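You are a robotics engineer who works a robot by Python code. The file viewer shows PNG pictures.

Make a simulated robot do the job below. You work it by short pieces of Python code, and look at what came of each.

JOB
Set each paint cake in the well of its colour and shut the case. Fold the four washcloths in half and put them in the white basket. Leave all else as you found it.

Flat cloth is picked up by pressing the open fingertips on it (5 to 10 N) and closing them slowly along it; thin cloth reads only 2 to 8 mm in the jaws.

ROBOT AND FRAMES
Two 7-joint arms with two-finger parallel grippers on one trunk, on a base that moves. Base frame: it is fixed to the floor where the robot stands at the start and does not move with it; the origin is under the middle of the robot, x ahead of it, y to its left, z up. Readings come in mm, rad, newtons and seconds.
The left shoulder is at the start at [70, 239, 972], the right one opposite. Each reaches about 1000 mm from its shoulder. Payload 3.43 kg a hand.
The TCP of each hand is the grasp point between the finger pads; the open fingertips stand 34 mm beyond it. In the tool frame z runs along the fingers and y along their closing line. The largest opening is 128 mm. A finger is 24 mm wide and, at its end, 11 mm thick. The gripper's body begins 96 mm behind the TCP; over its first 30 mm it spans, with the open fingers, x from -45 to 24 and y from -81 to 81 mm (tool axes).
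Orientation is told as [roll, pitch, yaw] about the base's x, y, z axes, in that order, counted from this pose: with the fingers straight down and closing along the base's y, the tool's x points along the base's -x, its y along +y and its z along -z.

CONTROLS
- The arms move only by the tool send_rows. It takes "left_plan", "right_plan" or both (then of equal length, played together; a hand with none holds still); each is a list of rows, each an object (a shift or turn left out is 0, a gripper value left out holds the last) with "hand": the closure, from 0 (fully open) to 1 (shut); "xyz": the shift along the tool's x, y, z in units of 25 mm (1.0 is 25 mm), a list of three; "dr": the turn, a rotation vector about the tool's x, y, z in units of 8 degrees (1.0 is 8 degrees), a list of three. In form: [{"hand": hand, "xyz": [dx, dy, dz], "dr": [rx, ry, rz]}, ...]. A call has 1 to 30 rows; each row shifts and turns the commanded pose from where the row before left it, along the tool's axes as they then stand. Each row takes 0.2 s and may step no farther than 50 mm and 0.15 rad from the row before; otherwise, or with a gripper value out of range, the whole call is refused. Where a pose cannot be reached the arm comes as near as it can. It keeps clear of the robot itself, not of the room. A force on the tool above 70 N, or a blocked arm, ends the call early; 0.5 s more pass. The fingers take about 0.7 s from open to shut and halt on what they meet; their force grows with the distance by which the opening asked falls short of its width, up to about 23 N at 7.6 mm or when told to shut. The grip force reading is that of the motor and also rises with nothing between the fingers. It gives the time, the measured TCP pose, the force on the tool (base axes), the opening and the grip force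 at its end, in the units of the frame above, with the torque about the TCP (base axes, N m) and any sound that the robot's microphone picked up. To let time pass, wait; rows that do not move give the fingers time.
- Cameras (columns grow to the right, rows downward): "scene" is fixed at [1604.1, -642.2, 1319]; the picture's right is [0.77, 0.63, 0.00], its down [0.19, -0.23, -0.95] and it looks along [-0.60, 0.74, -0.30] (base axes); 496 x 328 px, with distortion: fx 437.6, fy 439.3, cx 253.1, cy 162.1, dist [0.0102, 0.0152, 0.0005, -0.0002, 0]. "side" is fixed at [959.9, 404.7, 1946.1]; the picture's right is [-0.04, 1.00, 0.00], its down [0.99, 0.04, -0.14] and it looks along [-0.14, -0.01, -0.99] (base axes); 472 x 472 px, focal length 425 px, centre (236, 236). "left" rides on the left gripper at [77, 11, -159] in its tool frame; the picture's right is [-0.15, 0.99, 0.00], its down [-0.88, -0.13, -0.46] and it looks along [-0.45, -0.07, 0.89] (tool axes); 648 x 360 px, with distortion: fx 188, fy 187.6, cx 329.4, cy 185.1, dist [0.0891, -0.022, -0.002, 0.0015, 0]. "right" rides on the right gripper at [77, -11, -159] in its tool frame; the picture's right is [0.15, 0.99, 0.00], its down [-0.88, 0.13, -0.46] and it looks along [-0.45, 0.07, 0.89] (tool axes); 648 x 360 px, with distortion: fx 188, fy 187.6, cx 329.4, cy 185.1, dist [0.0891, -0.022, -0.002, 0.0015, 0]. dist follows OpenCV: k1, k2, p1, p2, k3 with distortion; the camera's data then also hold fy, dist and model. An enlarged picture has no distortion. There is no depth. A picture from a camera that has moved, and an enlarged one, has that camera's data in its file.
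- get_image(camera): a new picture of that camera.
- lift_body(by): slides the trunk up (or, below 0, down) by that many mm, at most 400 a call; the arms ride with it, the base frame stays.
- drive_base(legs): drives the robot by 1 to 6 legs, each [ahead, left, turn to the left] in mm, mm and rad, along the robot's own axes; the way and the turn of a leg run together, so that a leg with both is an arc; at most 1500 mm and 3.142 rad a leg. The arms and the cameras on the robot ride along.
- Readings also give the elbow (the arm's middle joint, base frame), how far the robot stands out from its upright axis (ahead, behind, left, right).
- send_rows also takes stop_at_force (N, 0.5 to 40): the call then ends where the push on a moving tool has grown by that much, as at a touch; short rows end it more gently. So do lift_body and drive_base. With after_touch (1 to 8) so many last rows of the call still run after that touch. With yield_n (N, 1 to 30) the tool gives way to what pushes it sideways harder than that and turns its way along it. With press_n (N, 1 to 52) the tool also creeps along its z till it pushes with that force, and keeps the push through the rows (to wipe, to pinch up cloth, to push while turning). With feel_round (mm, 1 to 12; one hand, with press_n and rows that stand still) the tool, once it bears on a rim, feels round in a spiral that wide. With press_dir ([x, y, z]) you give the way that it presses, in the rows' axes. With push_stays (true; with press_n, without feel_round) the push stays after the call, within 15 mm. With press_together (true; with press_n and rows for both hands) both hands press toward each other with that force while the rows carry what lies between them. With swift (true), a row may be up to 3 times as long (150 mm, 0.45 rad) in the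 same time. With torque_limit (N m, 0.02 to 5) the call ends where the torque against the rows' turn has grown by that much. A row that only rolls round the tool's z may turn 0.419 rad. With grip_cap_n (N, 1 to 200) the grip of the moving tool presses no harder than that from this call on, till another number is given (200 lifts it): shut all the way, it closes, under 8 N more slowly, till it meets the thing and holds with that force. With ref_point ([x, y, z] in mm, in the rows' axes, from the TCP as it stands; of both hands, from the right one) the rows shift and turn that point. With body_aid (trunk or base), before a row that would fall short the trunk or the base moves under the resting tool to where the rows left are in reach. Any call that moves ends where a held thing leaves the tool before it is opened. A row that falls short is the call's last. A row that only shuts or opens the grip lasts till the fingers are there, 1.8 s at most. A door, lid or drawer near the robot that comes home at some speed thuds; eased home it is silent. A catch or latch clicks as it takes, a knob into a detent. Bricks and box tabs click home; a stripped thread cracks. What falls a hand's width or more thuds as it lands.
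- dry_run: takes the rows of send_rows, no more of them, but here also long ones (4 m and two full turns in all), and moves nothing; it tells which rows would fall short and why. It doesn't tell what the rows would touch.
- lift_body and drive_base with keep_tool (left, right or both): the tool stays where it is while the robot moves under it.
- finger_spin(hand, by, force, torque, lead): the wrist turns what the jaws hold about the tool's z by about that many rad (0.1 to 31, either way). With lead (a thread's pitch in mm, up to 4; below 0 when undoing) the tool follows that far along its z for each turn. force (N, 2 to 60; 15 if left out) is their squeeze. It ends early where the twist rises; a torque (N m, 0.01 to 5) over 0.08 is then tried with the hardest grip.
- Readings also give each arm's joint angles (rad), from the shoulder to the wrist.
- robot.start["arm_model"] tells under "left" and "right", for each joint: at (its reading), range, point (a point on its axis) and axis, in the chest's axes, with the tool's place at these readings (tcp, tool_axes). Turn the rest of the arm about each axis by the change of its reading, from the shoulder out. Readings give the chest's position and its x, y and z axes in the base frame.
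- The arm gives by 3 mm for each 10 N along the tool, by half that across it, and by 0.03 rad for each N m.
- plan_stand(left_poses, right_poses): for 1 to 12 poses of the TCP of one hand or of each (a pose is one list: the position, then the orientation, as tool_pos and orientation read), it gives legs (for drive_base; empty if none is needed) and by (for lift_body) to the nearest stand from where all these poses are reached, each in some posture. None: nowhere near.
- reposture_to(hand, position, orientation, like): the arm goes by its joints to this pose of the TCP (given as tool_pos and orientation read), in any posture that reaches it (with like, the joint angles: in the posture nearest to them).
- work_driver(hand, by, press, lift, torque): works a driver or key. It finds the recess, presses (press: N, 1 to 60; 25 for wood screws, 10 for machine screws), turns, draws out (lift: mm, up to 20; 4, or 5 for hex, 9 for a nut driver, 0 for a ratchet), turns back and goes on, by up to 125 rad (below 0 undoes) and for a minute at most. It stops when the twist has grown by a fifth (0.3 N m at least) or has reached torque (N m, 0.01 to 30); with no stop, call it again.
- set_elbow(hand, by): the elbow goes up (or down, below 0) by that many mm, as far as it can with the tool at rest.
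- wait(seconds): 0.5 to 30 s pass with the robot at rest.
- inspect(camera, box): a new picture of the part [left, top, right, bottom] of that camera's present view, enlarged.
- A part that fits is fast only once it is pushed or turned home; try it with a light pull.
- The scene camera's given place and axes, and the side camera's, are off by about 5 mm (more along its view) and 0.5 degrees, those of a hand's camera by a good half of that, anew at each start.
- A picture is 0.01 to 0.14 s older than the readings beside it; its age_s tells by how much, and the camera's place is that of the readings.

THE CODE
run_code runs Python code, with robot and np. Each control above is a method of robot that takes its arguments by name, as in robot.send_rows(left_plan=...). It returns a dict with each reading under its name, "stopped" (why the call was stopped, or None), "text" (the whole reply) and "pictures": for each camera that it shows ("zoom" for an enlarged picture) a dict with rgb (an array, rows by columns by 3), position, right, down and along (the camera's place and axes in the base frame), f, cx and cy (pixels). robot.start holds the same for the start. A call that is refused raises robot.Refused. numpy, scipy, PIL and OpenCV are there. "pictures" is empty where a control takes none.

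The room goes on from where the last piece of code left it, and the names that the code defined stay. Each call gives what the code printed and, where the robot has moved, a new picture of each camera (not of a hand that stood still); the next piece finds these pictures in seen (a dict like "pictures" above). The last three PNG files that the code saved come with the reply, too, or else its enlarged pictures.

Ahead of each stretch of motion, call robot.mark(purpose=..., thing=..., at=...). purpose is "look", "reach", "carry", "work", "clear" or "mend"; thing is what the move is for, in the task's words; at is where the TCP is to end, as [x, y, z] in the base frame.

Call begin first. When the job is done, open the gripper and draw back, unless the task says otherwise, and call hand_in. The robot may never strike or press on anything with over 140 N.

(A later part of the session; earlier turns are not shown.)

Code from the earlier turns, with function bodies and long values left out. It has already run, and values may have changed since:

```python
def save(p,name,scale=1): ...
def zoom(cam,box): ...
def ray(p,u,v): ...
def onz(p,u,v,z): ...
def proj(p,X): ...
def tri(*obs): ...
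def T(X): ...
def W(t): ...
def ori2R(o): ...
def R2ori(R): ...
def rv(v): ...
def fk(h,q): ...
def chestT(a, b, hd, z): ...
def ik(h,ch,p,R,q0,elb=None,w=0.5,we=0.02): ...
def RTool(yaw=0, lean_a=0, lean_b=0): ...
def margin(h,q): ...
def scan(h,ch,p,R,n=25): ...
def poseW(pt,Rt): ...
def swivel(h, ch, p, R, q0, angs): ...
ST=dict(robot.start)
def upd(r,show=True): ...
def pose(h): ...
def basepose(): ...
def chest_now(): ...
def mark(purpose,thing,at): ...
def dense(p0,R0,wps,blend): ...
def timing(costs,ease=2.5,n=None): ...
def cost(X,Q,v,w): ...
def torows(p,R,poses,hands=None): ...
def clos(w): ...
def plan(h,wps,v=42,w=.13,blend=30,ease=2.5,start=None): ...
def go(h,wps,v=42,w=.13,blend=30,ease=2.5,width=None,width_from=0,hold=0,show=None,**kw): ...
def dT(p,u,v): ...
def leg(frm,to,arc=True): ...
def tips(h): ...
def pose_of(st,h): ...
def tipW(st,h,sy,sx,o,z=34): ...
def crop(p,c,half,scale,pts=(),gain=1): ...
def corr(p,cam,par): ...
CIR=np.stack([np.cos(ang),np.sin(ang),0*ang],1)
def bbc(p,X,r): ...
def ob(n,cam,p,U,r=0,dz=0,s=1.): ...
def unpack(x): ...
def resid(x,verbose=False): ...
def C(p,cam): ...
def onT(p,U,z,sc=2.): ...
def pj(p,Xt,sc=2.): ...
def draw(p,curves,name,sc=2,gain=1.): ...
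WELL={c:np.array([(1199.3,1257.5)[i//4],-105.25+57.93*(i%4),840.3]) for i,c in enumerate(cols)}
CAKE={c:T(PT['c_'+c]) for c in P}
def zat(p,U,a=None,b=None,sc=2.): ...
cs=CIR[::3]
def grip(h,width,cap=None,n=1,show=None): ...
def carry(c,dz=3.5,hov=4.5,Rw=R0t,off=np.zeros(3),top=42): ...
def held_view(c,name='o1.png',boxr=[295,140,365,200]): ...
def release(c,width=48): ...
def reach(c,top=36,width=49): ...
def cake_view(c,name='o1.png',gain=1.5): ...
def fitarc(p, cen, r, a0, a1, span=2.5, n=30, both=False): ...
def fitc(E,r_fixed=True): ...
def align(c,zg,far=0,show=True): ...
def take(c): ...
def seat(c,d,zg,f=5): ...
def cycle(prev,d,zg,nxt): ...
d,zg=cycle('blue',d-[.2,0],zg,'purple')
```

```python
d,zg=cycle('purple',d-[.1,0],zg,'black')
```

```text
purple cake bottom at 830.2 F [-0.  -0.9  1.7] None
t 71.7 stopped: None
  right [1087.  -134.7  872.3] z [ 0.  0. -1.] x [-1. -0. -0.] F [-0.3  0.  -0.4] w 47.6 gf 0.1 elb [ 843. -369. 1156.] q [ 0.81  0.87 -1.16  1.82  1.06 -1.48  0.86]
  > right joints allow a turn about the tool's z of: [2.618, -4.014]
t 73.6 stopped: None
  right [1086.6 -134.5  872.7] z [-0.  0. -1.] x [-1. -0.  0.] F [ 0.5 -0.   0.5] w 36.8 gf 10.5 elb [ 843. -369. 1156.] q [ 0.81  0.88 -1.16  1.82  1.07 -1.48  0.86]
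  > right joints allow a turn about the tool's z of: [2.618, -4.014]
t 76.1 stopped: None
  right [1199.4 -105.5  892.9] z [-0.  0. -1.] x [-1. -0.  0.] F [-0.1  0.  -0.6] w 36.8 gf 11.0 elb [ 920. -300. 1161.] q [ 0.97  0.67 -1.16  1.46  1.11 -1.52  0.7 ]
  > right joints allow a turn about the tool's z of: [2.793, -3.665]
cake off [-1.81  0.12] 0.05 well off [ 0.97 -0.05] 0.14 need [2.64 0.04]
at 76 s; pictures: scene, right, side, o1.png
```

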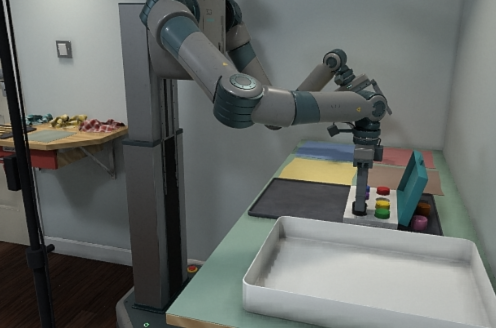

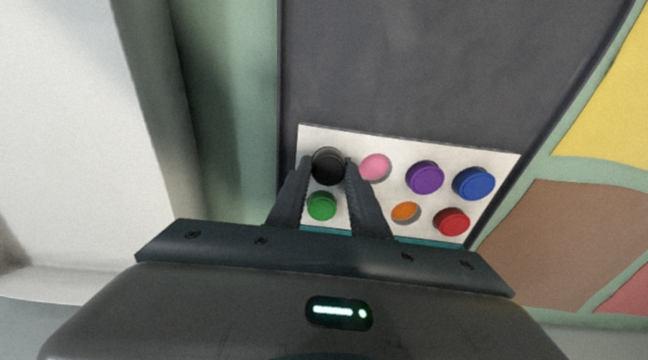

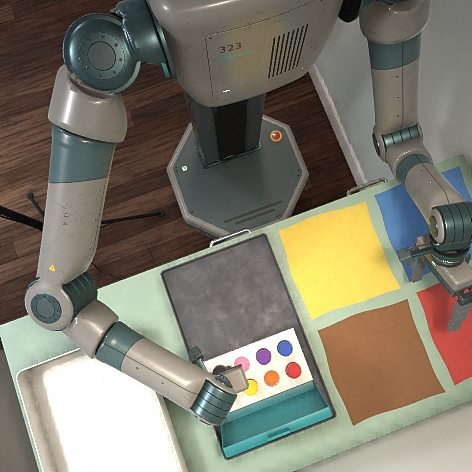

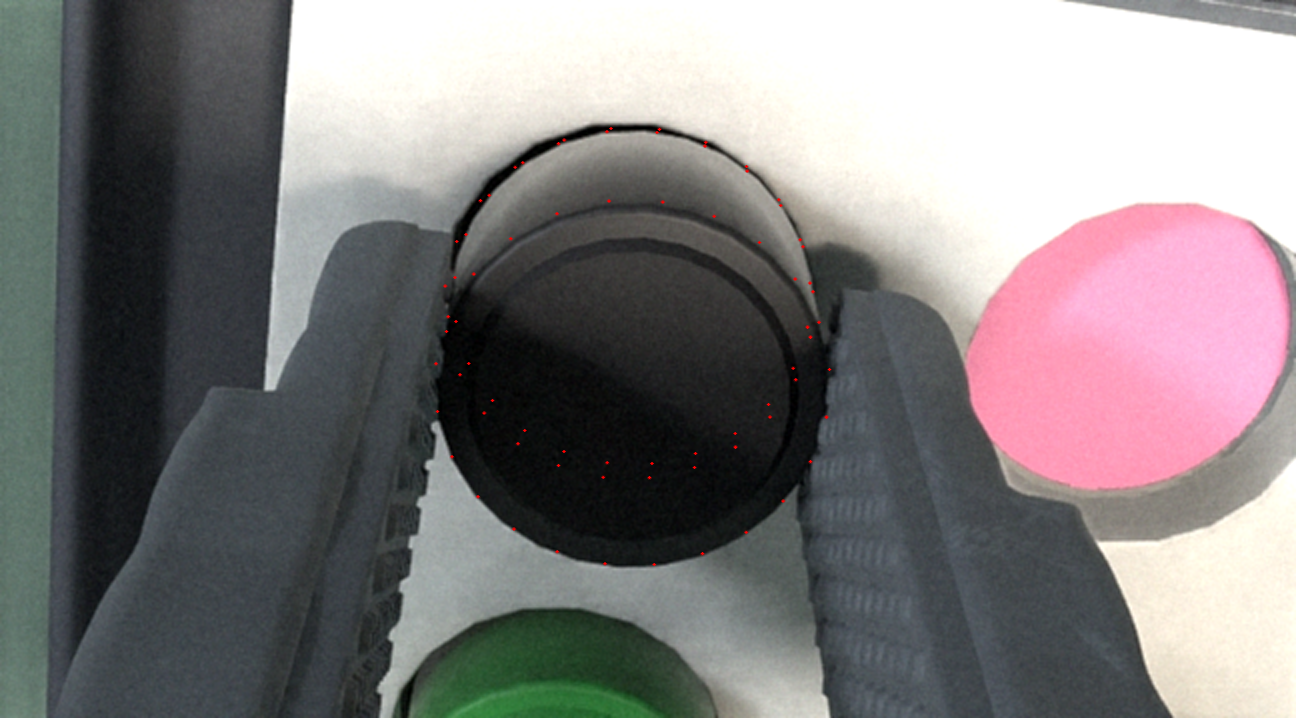

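```python
if seat('black',np.array([2.1,0]),zg):
    release('black')
    p,R=pose('right');t=np.array([1247,-107.5,1050.])
    mark('reach','pink paint cake',t+[138,0,0])
    go('right',[(p+[0,0,45],R),(t,RTool(0,5))],v=36,blend=25,ease=3)
    upd(robot.drive_base(legs=[leg(basepose(),(690,181,-0.6))]))
    print(basepose())
    zb=C(zoom('right',[250,110,430,225]),'right')
    draw(zb,[CAKE[c]+18.8*cs-[0,0,1] for c in('pink','orange')]+[np.linspace([1353.5,-143,965.7],[1353.5,105,965.7],50)],'o1.png',gain=1.8)
```

```text
black cake bottom at 830.3 F [-0.1  0.3  0.8] None
t 80.2 stopped: None
  right [1246.4 -107.  1050.6] z [-0.08  0.   -1.  ] x [-1.    0.    0.08] F [-0.3 -0.1 -0.6] w 47.6 gf 0.0 elb [ 973. -278. 1240.] q [ 1.22  0.6  -1.1   1.34  1.27 -1.81  0.64]
  > right joints allow a turn about the tool's z of: [2.443, -3.665]
t 82.5 stopped: None
  left [1324.1  411.3 1007.2] z [ 0.57 -0.   -0.82] x [-0.01 -1.   -0.  ] F [-0.1  0.5  0.5] w 127.9 gf 0.0 elb [951. 495. 974.] q [ 0.39  0.19 -0.18  2.09  0.14 -1.83  1.83]
  right [1383.5 -107.2 1051.2] z [-0.09 -0.   -1.  ] x [-1.    0.    0.09] F [-0.2 -0.  -0.5] w 47.6 gf 0.0 elb [1111. -277. 1240.] q [ 1.22  0.6  -1.1   1.33  1.27 -1.82  0.64]
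(np.float64(696.4863433338919), np.float64(181.2508304791572), np.float64(-0.17660481536112252))
at 82 s; pictures: scene, right, left, side, o1.png
```

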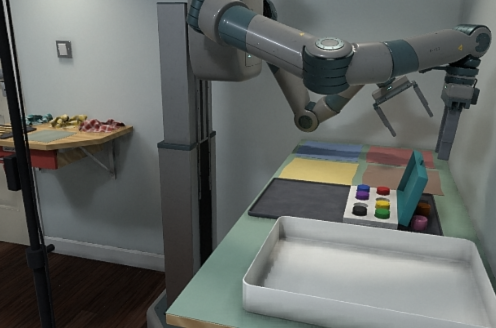

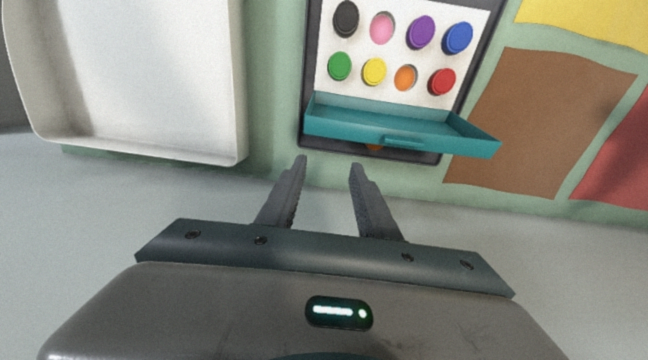

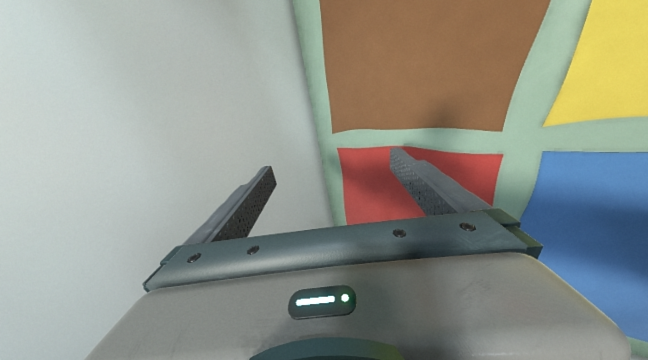

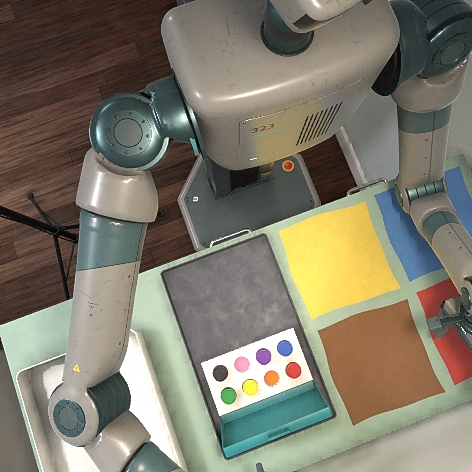

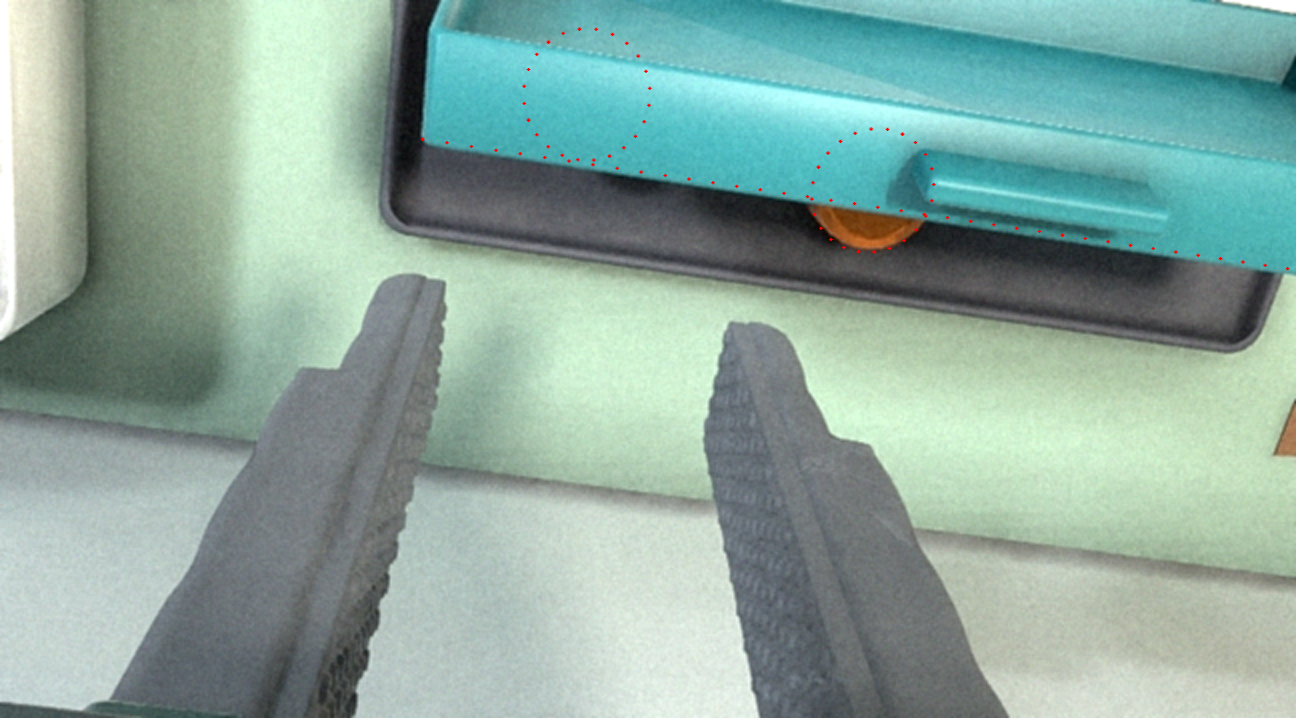

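```python
print('back edge',onT(zb,(560,483),819.5),onT(zb,(100,420),819.5),'lid edge',onT(zb,(700,184),965.7),'tray back',onT(zb,(700,270),830))
LID=np.array([[1297.7,841],[1320.2,837],[1353.5,965.7],[1345,968],[1348.5,983],[1342.5,984.5],[1339,969],[1331.3,971]])
def segd(P,A,B):
    d=B-A;t=np.clip(((P-A)@d)/(d@d),0,1);return np.linalg.norm(P-A-np.outer(t,d),axis=1)
def outline():
    pts=[]
    def rect(x0,x1,z0,z1):
        for t in np.linspace(0,1,25): pts.extend([[x0+(x1-x0)*t,0,z0],[x0+(x1-x0)*t,0,z1],[x0,0,z0+(z1-z0)*t],[x1,0,z0+(z1-z0)*t]])
    rect(-12,12,-96,34);rect(-45,24,-135,-96);rect(-45,45,-200,-135);rect(55,100,-185,-140)
    return np.array(pts)
OUT=outline()
def clear_lid(p,R,cake=None):
    X=(OUT@R.T+p)[:,[0,2]]
    if cake is not None: X=np.vstack([X,(cake@R.T+p)[:,[0,2]]])
    dl=min(segd(X,LID[i],LID[(i+1)%len(LID)]).min() for i in range(len(LID)))
    return round(dl,1),round(1494-((p-236*R[:,2])[0]+50),1)
def tipP(tip,lam,yaw=0): R=RTool(yaw,lam);return (np.array(tip,float)-34*R[:,2],R)
def cakepts(p,R,k):
    X=np.vstack([k+19*CIR,k+19*CIR-[0,0,25.5]]);return (X-p)@R
k=CAKE['pink'];gP=tipP([k[0]+1.5,k[1],839.6],16)
wps=[tipP([1378,k[1],950],8),tipP([1360,k[1],872],14),gP]
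ps,u=plan('right',wps,v=26,blend=25,ease=3)
for p,R in ps: print(p.round(),clear_lid(p,R))
print(robot.dry_run(right_plan=torows(*pose('right'),ps))['text'])
```

```text
back edge [1487.66  -96.42  819.5 ] [1486.54 -261.16  819.5 ] lid edge [1354.25  -84.76  965.7 ] tray back [1400.81  -61.77  830.  ]
[1383. -107. 1046.] (np.float64(36.0), np.float64(39.3))
[1383. -107. 1032.] (np.float64(25.6), np.float64(36.9))
[1383. -107. 1010.] (np.float64(18.3), np.float64(33.1))
[1382. -108.  985.] (np.float64(13.4), np.float64(29.6))
[1378. -108.  960.] (np.float64(13.7), np.float64(25.4))
[1374. -108.  934.] (np.float64(14.1), np.float64(22.3))
[1369. -108.  909.] (np.float64(16.3), np.float64(19.4))
[1365. -108.  889.] (np.float64(17.7), np.float64(18.4))
[1362. -108.  876.] (np.float64(14.8), np.float64(18.1))
[1361. -108.  872.] (np.float64(12.1), np.float64(18.1))
every row is in reach
at 82 s; pictures: scene, side
```

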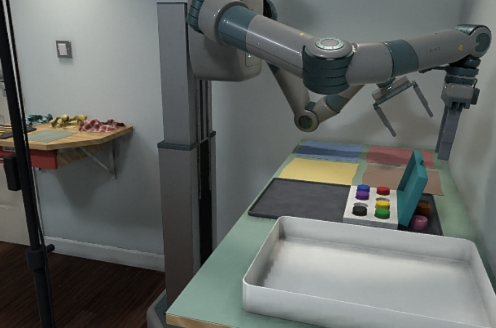

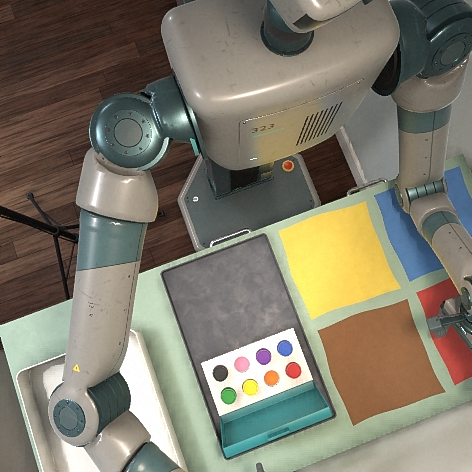

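```python
gP=tipP([k[0]+1.5,k[1],839.6],15)
mark('reach','pink paint cake',gP[0])
go('right',[tipP([1378,k[1],950],7),tipP([1360,k[1],872],13),gP],v=24,blend=25,ease=3,width=53,hold=1)
zs=C(zoom('scene',[385,175,467,240]),'scene');draw(zs,[k+18.8*cs-[0,0,1]],'o2.png',gain=1.5)
zs2=zoom('scene',[380,70,496,240]);save(zs2,'o1.png',2)
```

```text
t 85.2 stopped: None
  right [1361.2 -107.3  872. ] z [-0.26  0.   -0.97] x [-0.97  0.    0.26] F [-0.4  0.2  0.1] w 52.8 gf 0.0 elb [1107. -226. 1163.] q [ 1.04  0.46 -1.16  0.99  1.21 -1.67  0.45]
  > right joints allow a turn about the tool's z of: [2.618, -3.491]
at 85 s; pictures: scene, right, side, o2.png, o1.png
```

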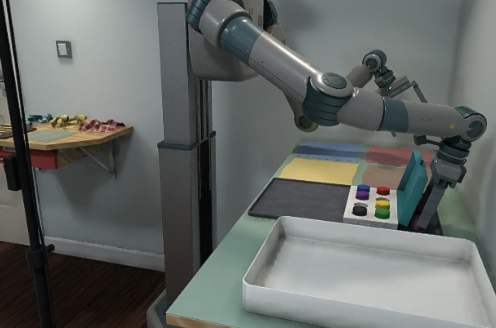

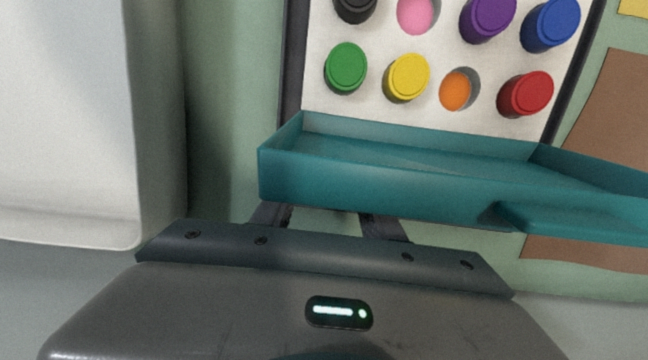

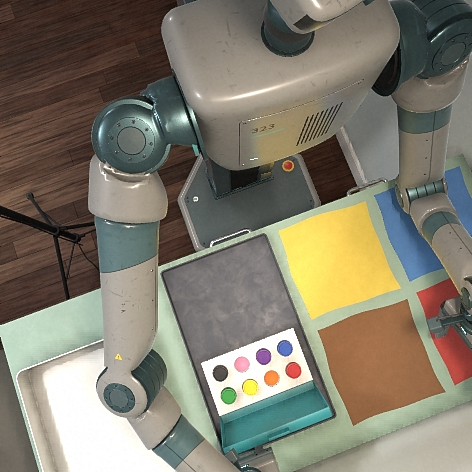

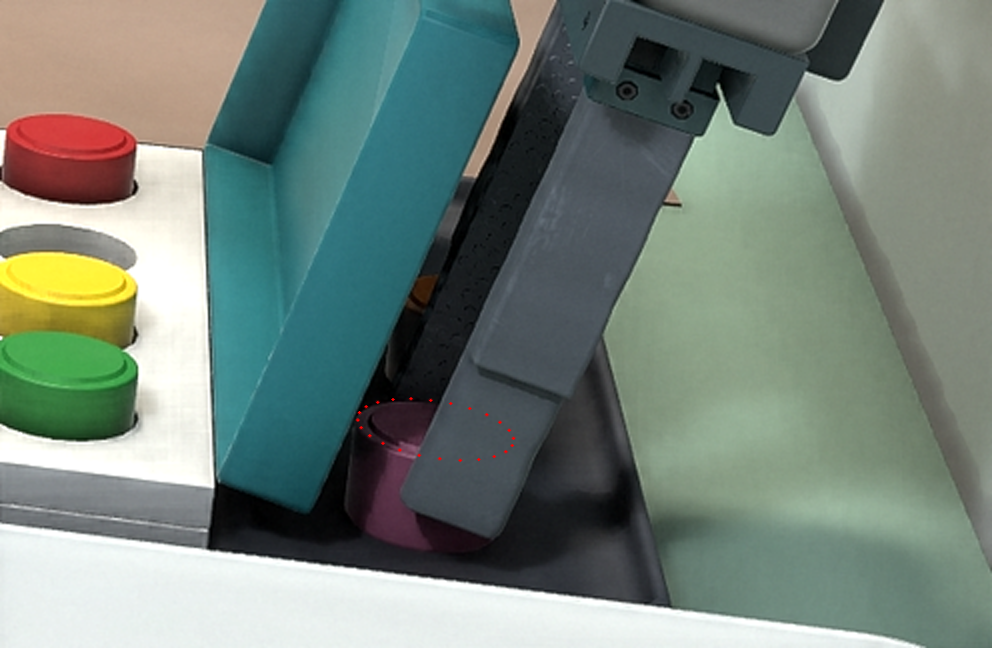

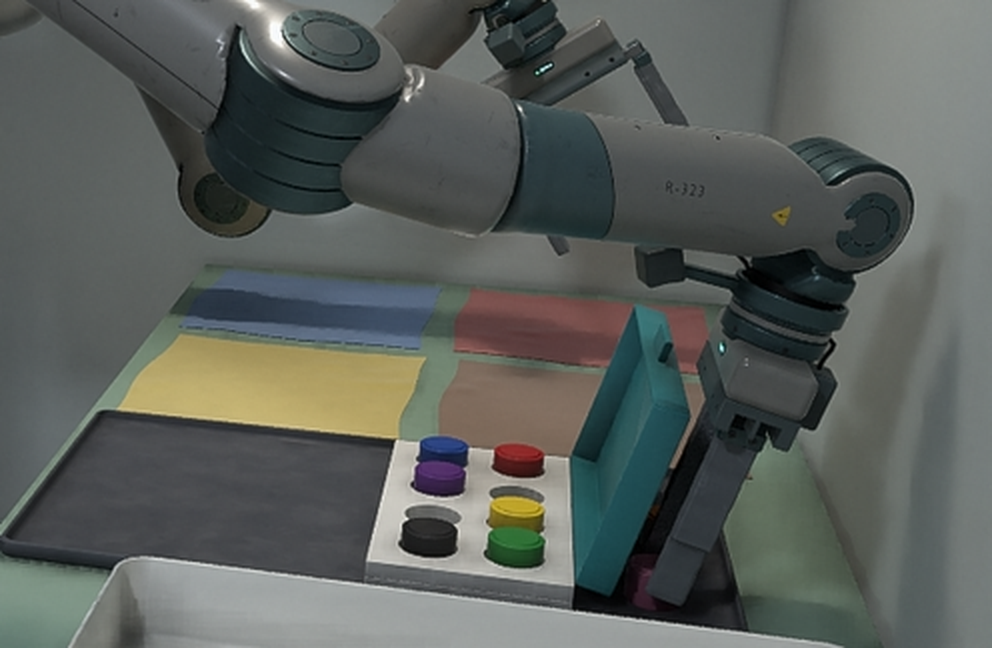

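```python
def take2(c):
    mark('reach',c+' paint cake',pose('right')[0]);grip('right',0,12);p,R=pose('right')
    return R.T@(np.array([CAKE[c][0],p[1],848.3])-p),R
zg,Rg=take2('pink');p,R=pose('right')
w=WELL['pink']+[.5,0,0];end=w+[0,0,4.5+24]-Rg@zg
wps=[tipP([1361,-122,872],12),tipP([1361,-203,892],11),tipP([1265,-203,892],13),(end+[0,0,30],Rg),(end,Rg)]
ps,u=plan('right',wps,v=32,blend=[15,30,35,20],ease=3)
ck=cakepts(p,R,CAKE['pink']*[1,0,1]+[0,p[1],0])
for a,b in ps: print(a.round(),clear_lid(a,b,ck))
print(robot.dry_run(right_plan=torows(*pose('right'),ps))['text'])
```

```text
t 86.5 stopped: None
  right [1361.3 -107.4  872.1] z [-0.26  0.   -0.97] x [-0.97 -0.    0.26] F [ 0.9 -0.2  0.9] w 36.8 gf 10.9 elb [1107. -228. 1166.] q [ 1.05  0.47 -1.19  0.99  1.23 -1.65  0.45]
  > right joints allow a turn about the tool's z of: [2.618, -3.491]
[1362. -110.  878.] (np.float64(7.3), np.float64(23.3))
[1366. -117.  893.] (np.float64(7.2), np.float64(25.3))
[1368. -138.  909.] (np.float64(6.1), np.float64(27.8))
[1368. -169.  917.] (np.float64(4.2), np.float64(29.5))
[1359. -197.  924.] (np.float64(0.4), np.float64(40.0))
[1328. -203.  925.] (np.float64(0.0), np.float64(67.5))
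[1297. -202.  925.] (np.float64(0.9), np.float64(96.4))
[1269. -187.  925.] (np.float64(24.8), np.float64(120.9))
[1255. -159.  924.] (np.float64(31.1), np.float64(133.8))
[1243. -129.  924.] (np.float64(39.1), np.float64(144.1))
[1232.  -99.  923.] (np.float64(47.4), np.float64(154.5))
[1220.  -70.  923.] (np.float64(55.1), np.float64(164.8))
[1212.  -49.  913.] (np.float64(56.7), np.float64(172.0))
[1211.  -47.  898.] (np.float64(52.6), np.float64(172.7))
[1211.  -47.  893.] (np.float64(51.2), np.float64(172.7))
every row is in reach
at 87 s; pictures: scene, right, side
```

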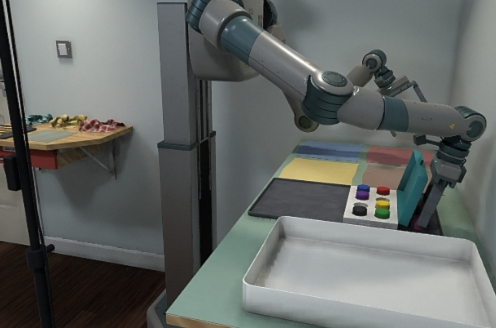

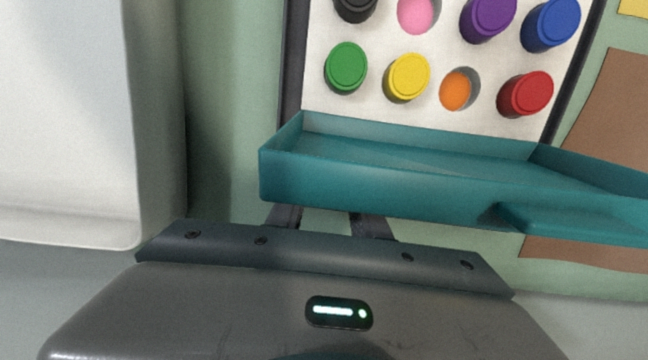

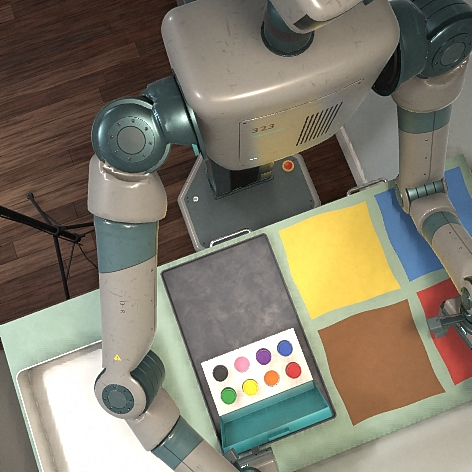

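```python
wps=[tipP([1366,-122,872],12),tipP([1367,-205,892],11),tipP([1265,-205,892],13),(end+[0,0,30],Rg),(end,Rg)]
mark('carry','pink paint cake',end-[0,0,14])
go('right',wps,v=30,blend=[15,28,35,20],ease=3)
d=align('pink',zg)
zs=C(zoom('scene',[330,172,412,226]),'scene');p,R=pose('right');kk=p+R@zg
draw(zs,[WELL['pink']+20*cs,kk+18.8*cs,kk+18.8*cs-[0,0,24]],'o2.png',gain=1.3);pass
```

```text
t 90.5 stopped: None
  right [1210.4  -47.4  893.3] z [-0.26 -0.   -0.97] x [-0.97 -0.    0.26] F [0.5 0.4 0.3] w 36.8 gf 10.7 elb [1043. -300. 1139.] q [ 0.89  0.66 -1.18  1.7   1.26 -1.73  0.95]
  > right joints allow a turn about the tool's z of: [2.094, -4.014]
cake off [-0.24  0.01] 0.09 well off [0.14 0.59] 0.19 need [0.64 0.79]
at 91 s; pictures: scene, right, side, o1.png, o2.png
```

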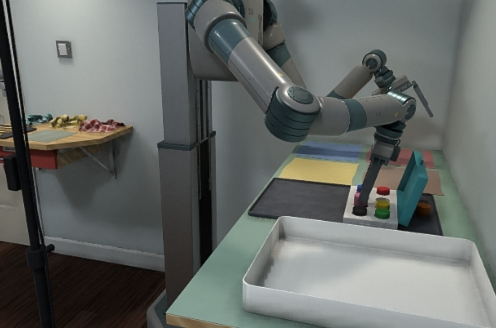

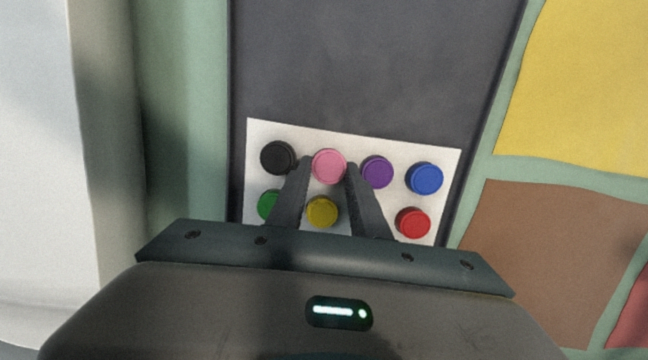

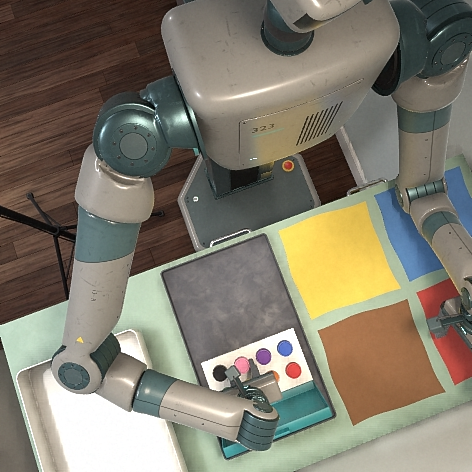

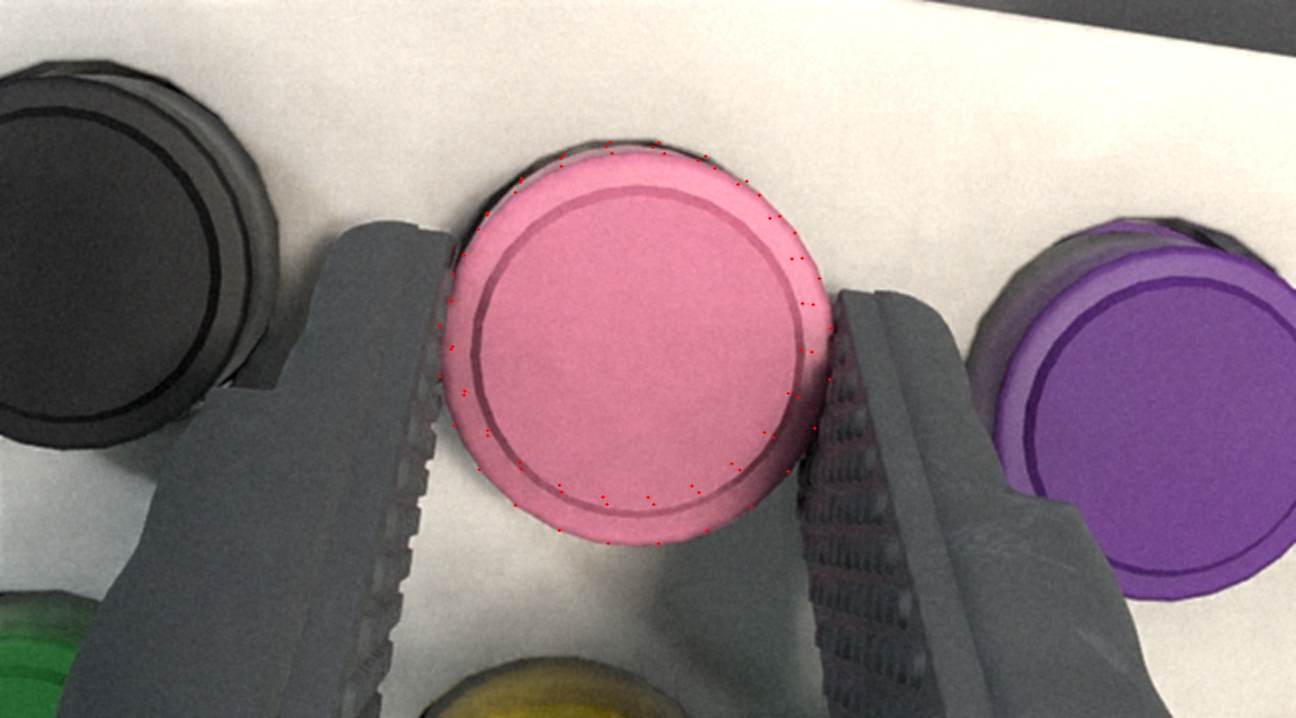

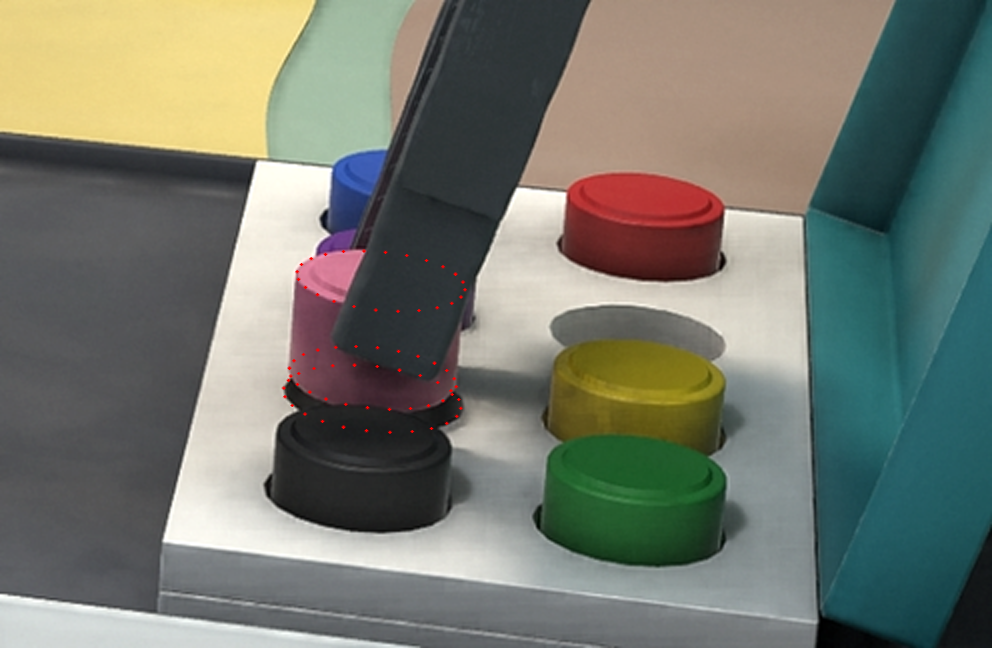

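```python
if seat('pink',np.array([.3,0.]),zg):
    release('pink')
    k=CAKE['orange'];p,R=pose('right');gO=tipP([k[0]+1.3,k[1],839.3],9)
    wps=[(p+[3,0,40],R),tipP([1290,-25,1012],8),tipP([1382,k[1],1012],5),tipP([1374,k[1],900],7),gO]
    ps,u=plan('right',wps,v=34,blend=[25,50,35,25],ease=3)
    for a,b in ps: print(a.round(),clear_lid(a,b))
    print(robot.dry_run(right_plan=torows(*pose('right'),ps))['text'])
    ck=cakepts(*gO,k);zgo=gO[1].T@(np.array([k[0],k[1],848.3])-gO[0])
    for h in(4.5,-10): print(clear_lid(WELL['orange']+[0,0,h+24]-gO[1]@zgo,gO[1]))
```

```text
pink cake bottom at 830.0 F [0.1 0.4 1.8] None
[1211.  -47.  884.] (np.float64(48.4), np.float64(171.4))
[1213.  -47.  902.] (np.float64(51.3), np.float64(169.6))
[1222.  -45.  929.] (np.float64(58.1), np.float64(163.4))
[1239.  -40.  957.] (np.float64(68.1), np.float64(152.5))
[1256.  -36.  985.] (np.float64(62.4), np.float64(141.2))
[1274.  -31. 1012.] (np.float64(50.9), np.float64(129.5))
[1298.  -26. 1035.] (np.float64(38.3), np.float64(112.6))
[1329.  -22. 1045.] (np.float64(26.1), np.float64(86.9))
[1362.  -19. 1045.] (np.float64(27.7), np.float64(58.5))
[1383.  -16. 1021.] (np.float64(19.7), np.float64(39.2))
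[1381.  -16.  988.] (np.float64(13.6), np.float64(37.8))
[1379.  -16.  955.] (np.float64(15.1), np.float64(37.4))
[1377.  -16.  922.] (np.float64(16.8), np.float64(36.8))
[1374.  -16.  895.] (np.float64(18.7), np.float64(35.9))
[1372.  -16.  878.] (np.float64(14.9), np.float64(35.4))
[1372.  -16.  873.] (np.float64(11.2), np.float64(35.3))
every row is in reach
(np.float64(12.8), np.float64(143.0))
(np.float64(6.4), np.float64(143.0))
at 93 s; pictures: scene, right, side
```

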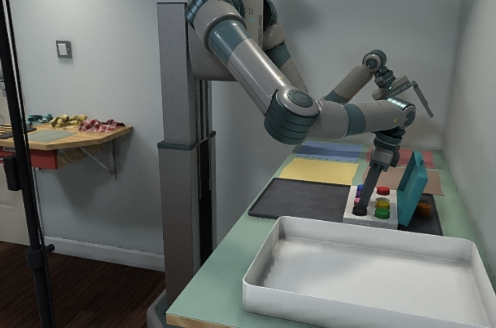

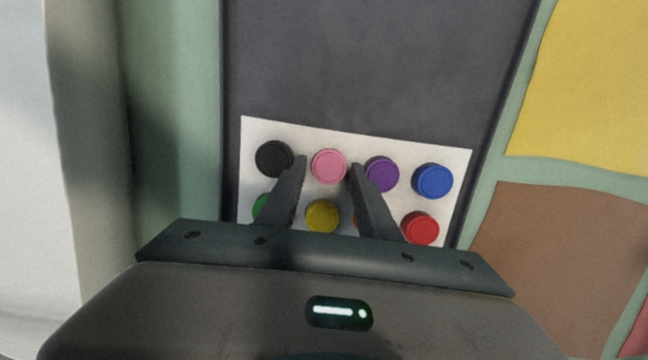

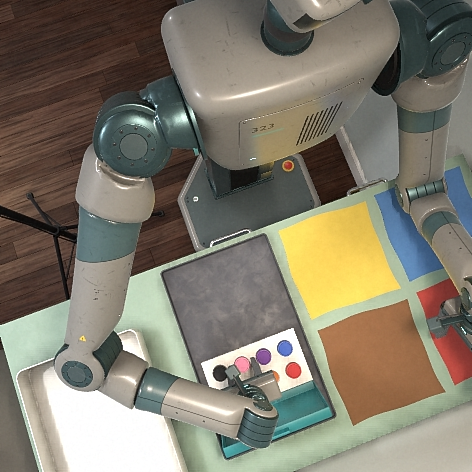

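```python
gO=tipP([k[0]+1.2,k[1],839.3],8)
wps=[(p+[3,0,40],R),tipP([1290,-25,1014],8),tipP([1388,k[1],1014],5),tipP([1376,k[1],900],7),gO]
mark('reach','orange paint cake',gO[0])
go('right',wps,v=32,blend=[25,50,35,25],ease=3,hold=1)
zs=C(zoom('scene',[385,165,467,230]),'scene');draw(zs,[k+18.8*cs-[0,0,1]],'o2.png',gain=1.6);pass
```

```text
t 96.3 stopped: None
  right [1371.6  -16.   872.7] z [-0.14  0.   -0.99] x [-0.99 -0.    0.14] F [ 0.4 -0.1  0.1] w 47.6 gf 0.0 elb [1122. -199. 1171.] q [ 1.09  0.4  -1.31  1.11  1.23 -1.53  0.66]
  > right joints allow a turn about the tool's z of: [2.443, -3.665]
at 96 s; pictures: scene, right, side, o2.png
```

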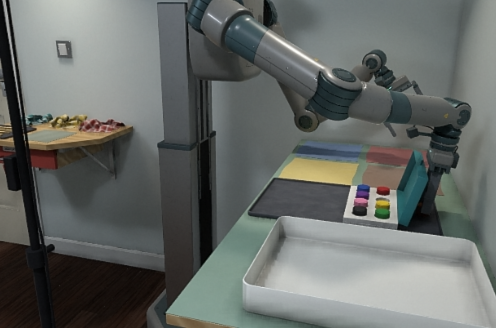

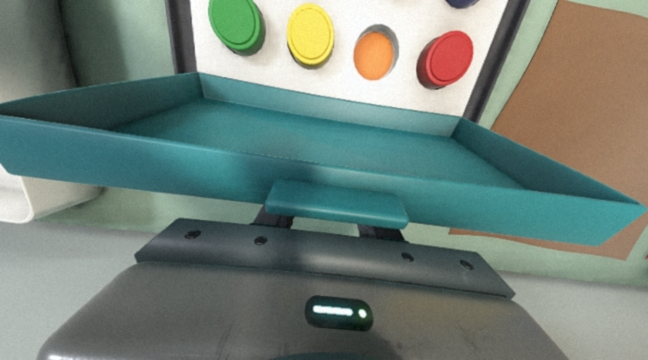

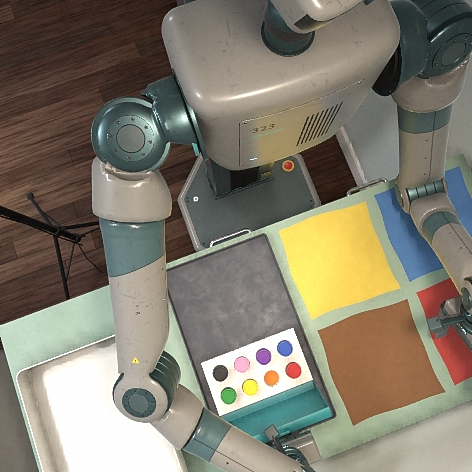

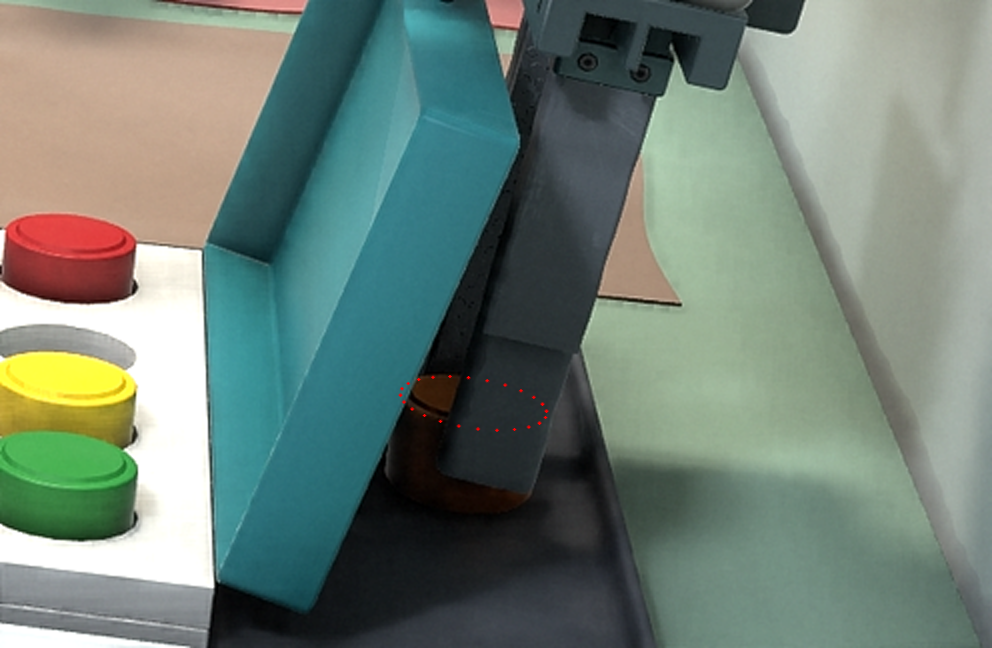

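```python
zg,Rg=take2('orange');p,R=pose('right')
w=WELL['orange']+[.4,0,0];end=w+[0,0,4.5+24]-Rg@zg
wps=[tipP([1380,-16,890],7),tipP([1394,-16,1030],4),tipP([1262,8,1030],6),(end+[-2,0,40],Rg),(end,Rg)]
ps,u=plan('right',wps,v=32,blend=[20,35,45,20],ease=3)
ck=cakepts(p,R,CAKE['orange']*[1,0,1]+[0,p[1],0])
cl=np.array([clear_lid(a,b,ck) for a,b in ps]);print(cl.T)
dr=robot.dry_run(right_plan=torows(*pose('right'),ps))['text'];print(dr)
if cl.min()>9 and 'every row' in dr and 35<ST['right_gripper_width']<39:
    mark('carry','orange paint cake',end-[0,0,14])
    go('right',wps,v=32,blend=[20,35,45,20],ease=3)
    d=align('orange',zg)
    zs=C(zoom('scene',[345,150,440,226]),'scene');p,R=pose('right');kk=p+R@zg
    draw(zs,[WELL['orange']+20*cs,kk+18.8*cs,kk+18.8*cs-[0,0,24]],'o2.png',gain=1.3)
```

```text
t 97.5 stopped: None
  right [1372.1  -16.3  872.7] z [-0.14  0.   -0.99] x [-0.99 -0.    0.14] F [ 0.5 -0.2  0. ] w 36.5 gf 11.1 elb [1122. -199. 1171.] q [ 1.09  0.4  -1.31  1.11  1.23 -1.53  0.66]
  > right joints allow a turn about the tool's z of: [2.443, -3.665]
[[ 14.9  20.4  21.   17.2  12.4  15.3  23.8  28.8  30.4  35.6  51.7  53.3  47.6  40.9  34.   27.1  18.3  13.9]
 [ 38.1  35.6  32.1  31.1  31.1  31.1  33.3  54.7  83.3 111.5 138.4 151.5 151.1 149.8 148.4 147.3 146.5 146.3]]
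every row is in reach
t 101.6 stopped: None
  right [1263.7   11.1  893. ] z [-0.14 -0.   -0.99] x [-0.99 -0.    0.14] F [ 0.1  0.2 -0.5] w 36.5 gf 11.9 elb [1090. -258. 1166.] q [ 1.04  0.55 -1.37  1.61  1.24 -1.57  1.01]
  > right joints allow a turn about the tool's z of: [2.269, -4.014]
cake off [-0.51  0.14] 0.03 well off [0.04 0.17] 0.06 need [ 1.13 -0.3 ]
at 102 s; pictures: scene, right, side, o1.png, o2.png
```

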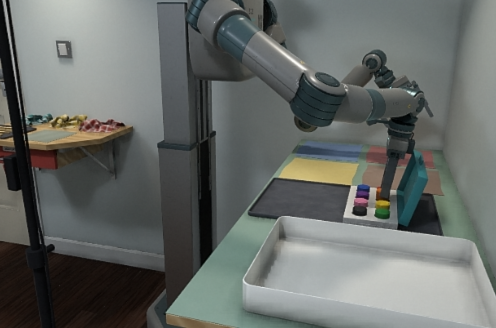

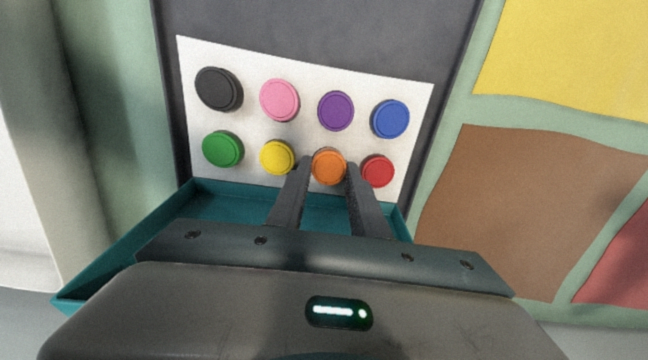

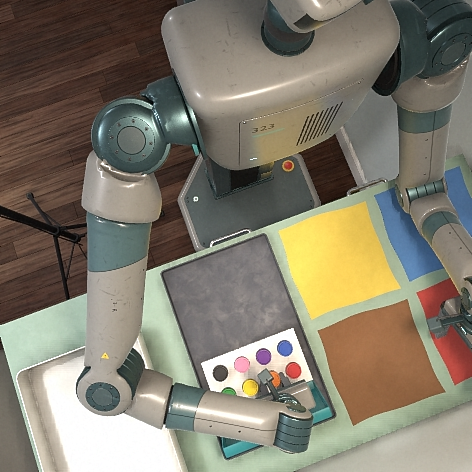

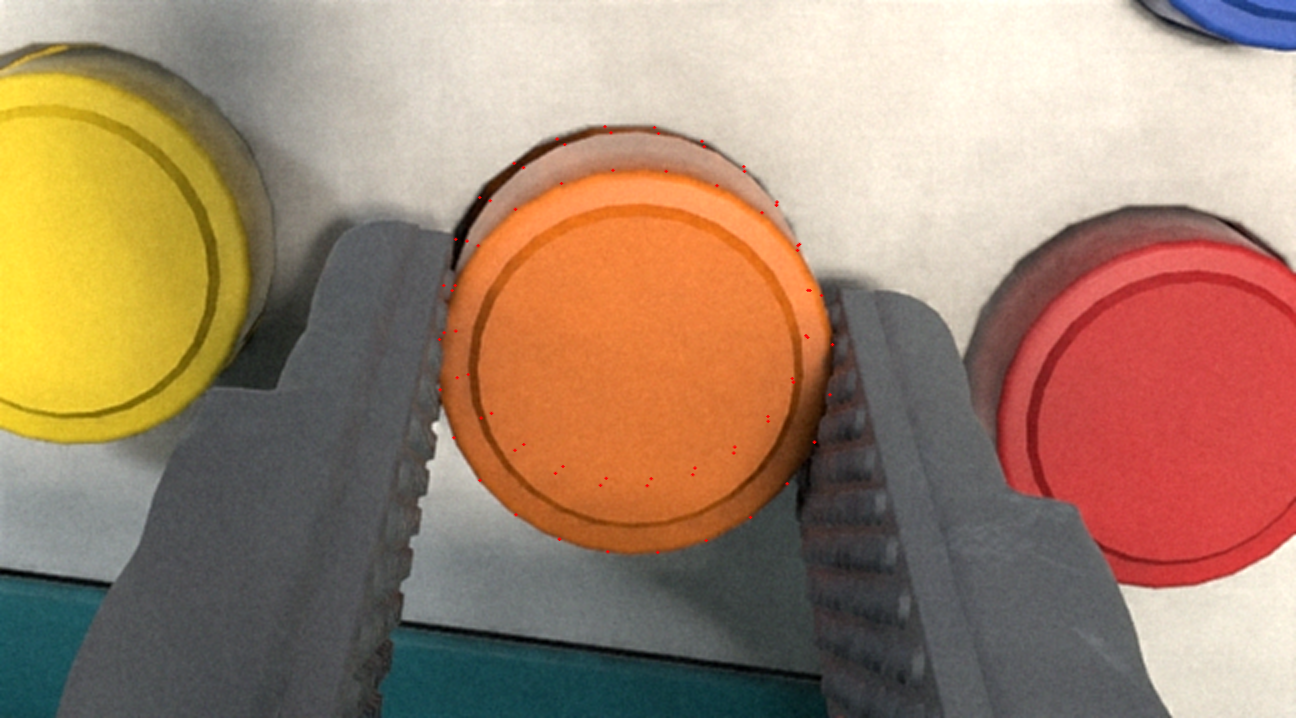

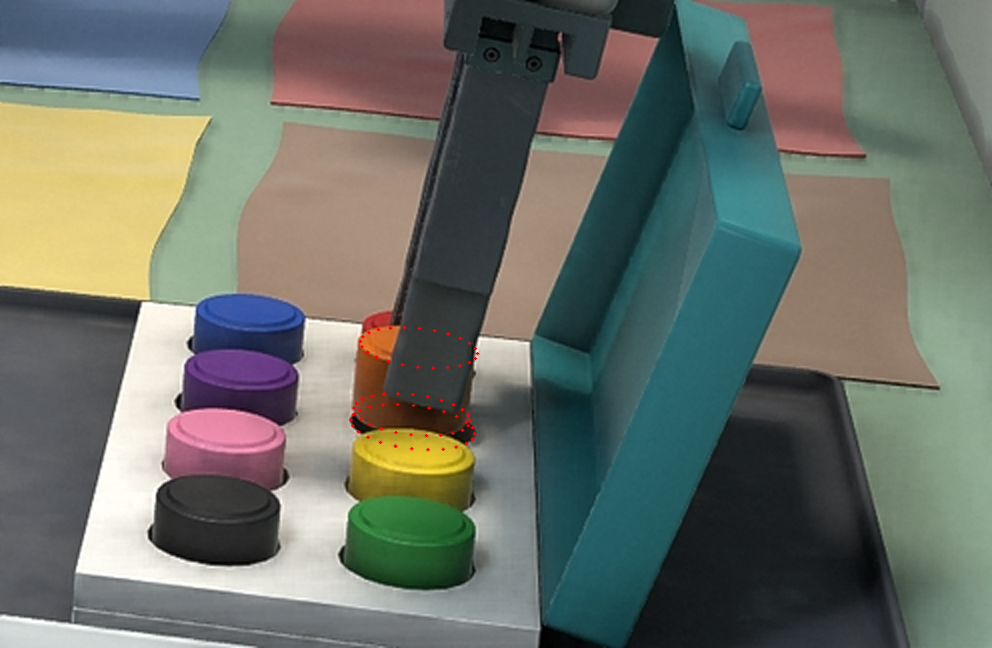

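```python
ok=seat('orange',np.array([1.0,-.4]),zg)
if ok: release('orange')
HG=np.array([1297.5,-16,840.8]);GAP=32
def lidpose(phi,beta,Qr=124,Qn=24.5,back=0):
    f=np.radians(phi);r=np.array([-np.cos(f),0,np.sin(f)]);n=np.array([np.sin(f),0,np.cos(f)])
    b=np.radians(beta);m=np.sin(b)*r-np.cos(b)*n
    R=RTool(90,phi+beta-90);tip=HG+Qr*r+Qn*n+GAP/2*m
    return tip-(34+back)*R[:,2],R
def beta(phi): return float(np.interp(phi,[0,40,104.6],[38,32,0]))
p,R=pose('right')
ent=lidpose(104.6,0,Qn=27.3)
wpsA=[(p+[-4,0,45],R),(lidpose(104.6,0,Qn=27.3,back=62)[0]-[25,0,0],RTool(90,8)),lidpose(104.6,0,Qn=27.3,back=36),ent]
psA,u=plan('right',wpsA,v=30,blend=[20,30,12],ease=3)
for a,b in psA: print((a+34*b[:,2]).round(),b[:,0])
psB=[lidpose(f,beta(f)) for f in np.linspace(104.6,0,12)]
for a,b in psB: print(a.round(),(a-236*b[:,2]).round())
print(robot.dry_run(right_plan=torows(p,R,psA[2::2]+psB))['text'])
zs=C(zoom('side',[195,320,345,470]),'side');save(zs,'o1.png',2)
```

```text
orange cake bottom at 829.9 F [ 0.3 -0.   1. ] None
[1259.   11.  849.] [-0.99 -0.    0.14]
[1258.   11.  865.] [-0.99 -0.    0.14]
[1259.   10.  889.] [-0.99 -0.02  0.14]
[1263.    8.  900.] [-0.98 -0.14  0.14]
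[1269.    6.  910.] [-0.95 -0.27  0.13]
[1276.    4.  921.] [-0.91 -0.38  0.13]
[1282.    2.  931.] [-0.86 -0.5   0.12]
[1288.   -0.  941.] [-0.79 -0.6   0.11]
[1295.   -3.  952.] [-0.7 -0.7  0.1]
[1301.   -5.  962.] [-0.61 -0.79  0.09]
[1307.   -7.  973.] [-0.51 -0.86  0.07]
[1313.   -9.  983.] [-0.4  -0.91  0.06]
[1320.  -11.  993.] [-0.28 -0.96  0.04]
[1326.  -13. 1002.] [-0.16 -0.99  0.02]
[1331.  -14. 1007.] [-0.04 -1.    0.01]
[1344.  -16. 1000.] [-0. -1.  0.]
[1345.  -16.  977.] [-0. -1.  0.]
[1341.  -16.  963.] [-0. -1.  0.]
[1340.  -16.  958.] [-0. -1.  0.]
[1346.  -16.  992.] [1405.  -16. 1220.]
[1323.  -16.  998.] [1363.  -16. 1231.]
[1299.  -16. 1002.] [1320.  -16. 1237.]
[1276.  -16. 1001.] [1276.  -16. 1237.]
[1252.  -16.  997.] [1233.  -16. 1232.]
[1229.  -16.  989.] [1191.  -16. 1222.]
[1208.  -16.  978.] [1150.  -16. 1207.]
[1188.  -16.  963.] [1109.  -16. 1185.]
[1170.  -16.  944.] [1060.  -16. 1153.]
[1155.  -16.  923.] [1017.  -16. 1114.]
[1144.  -16.  899.] [ 980.  -16. 1069.]
[1137.  -16.  874.] [ 951.  -16. 1019.]
every row is in reach
at 104 s; pictures: scene, right, side, o1.png
```

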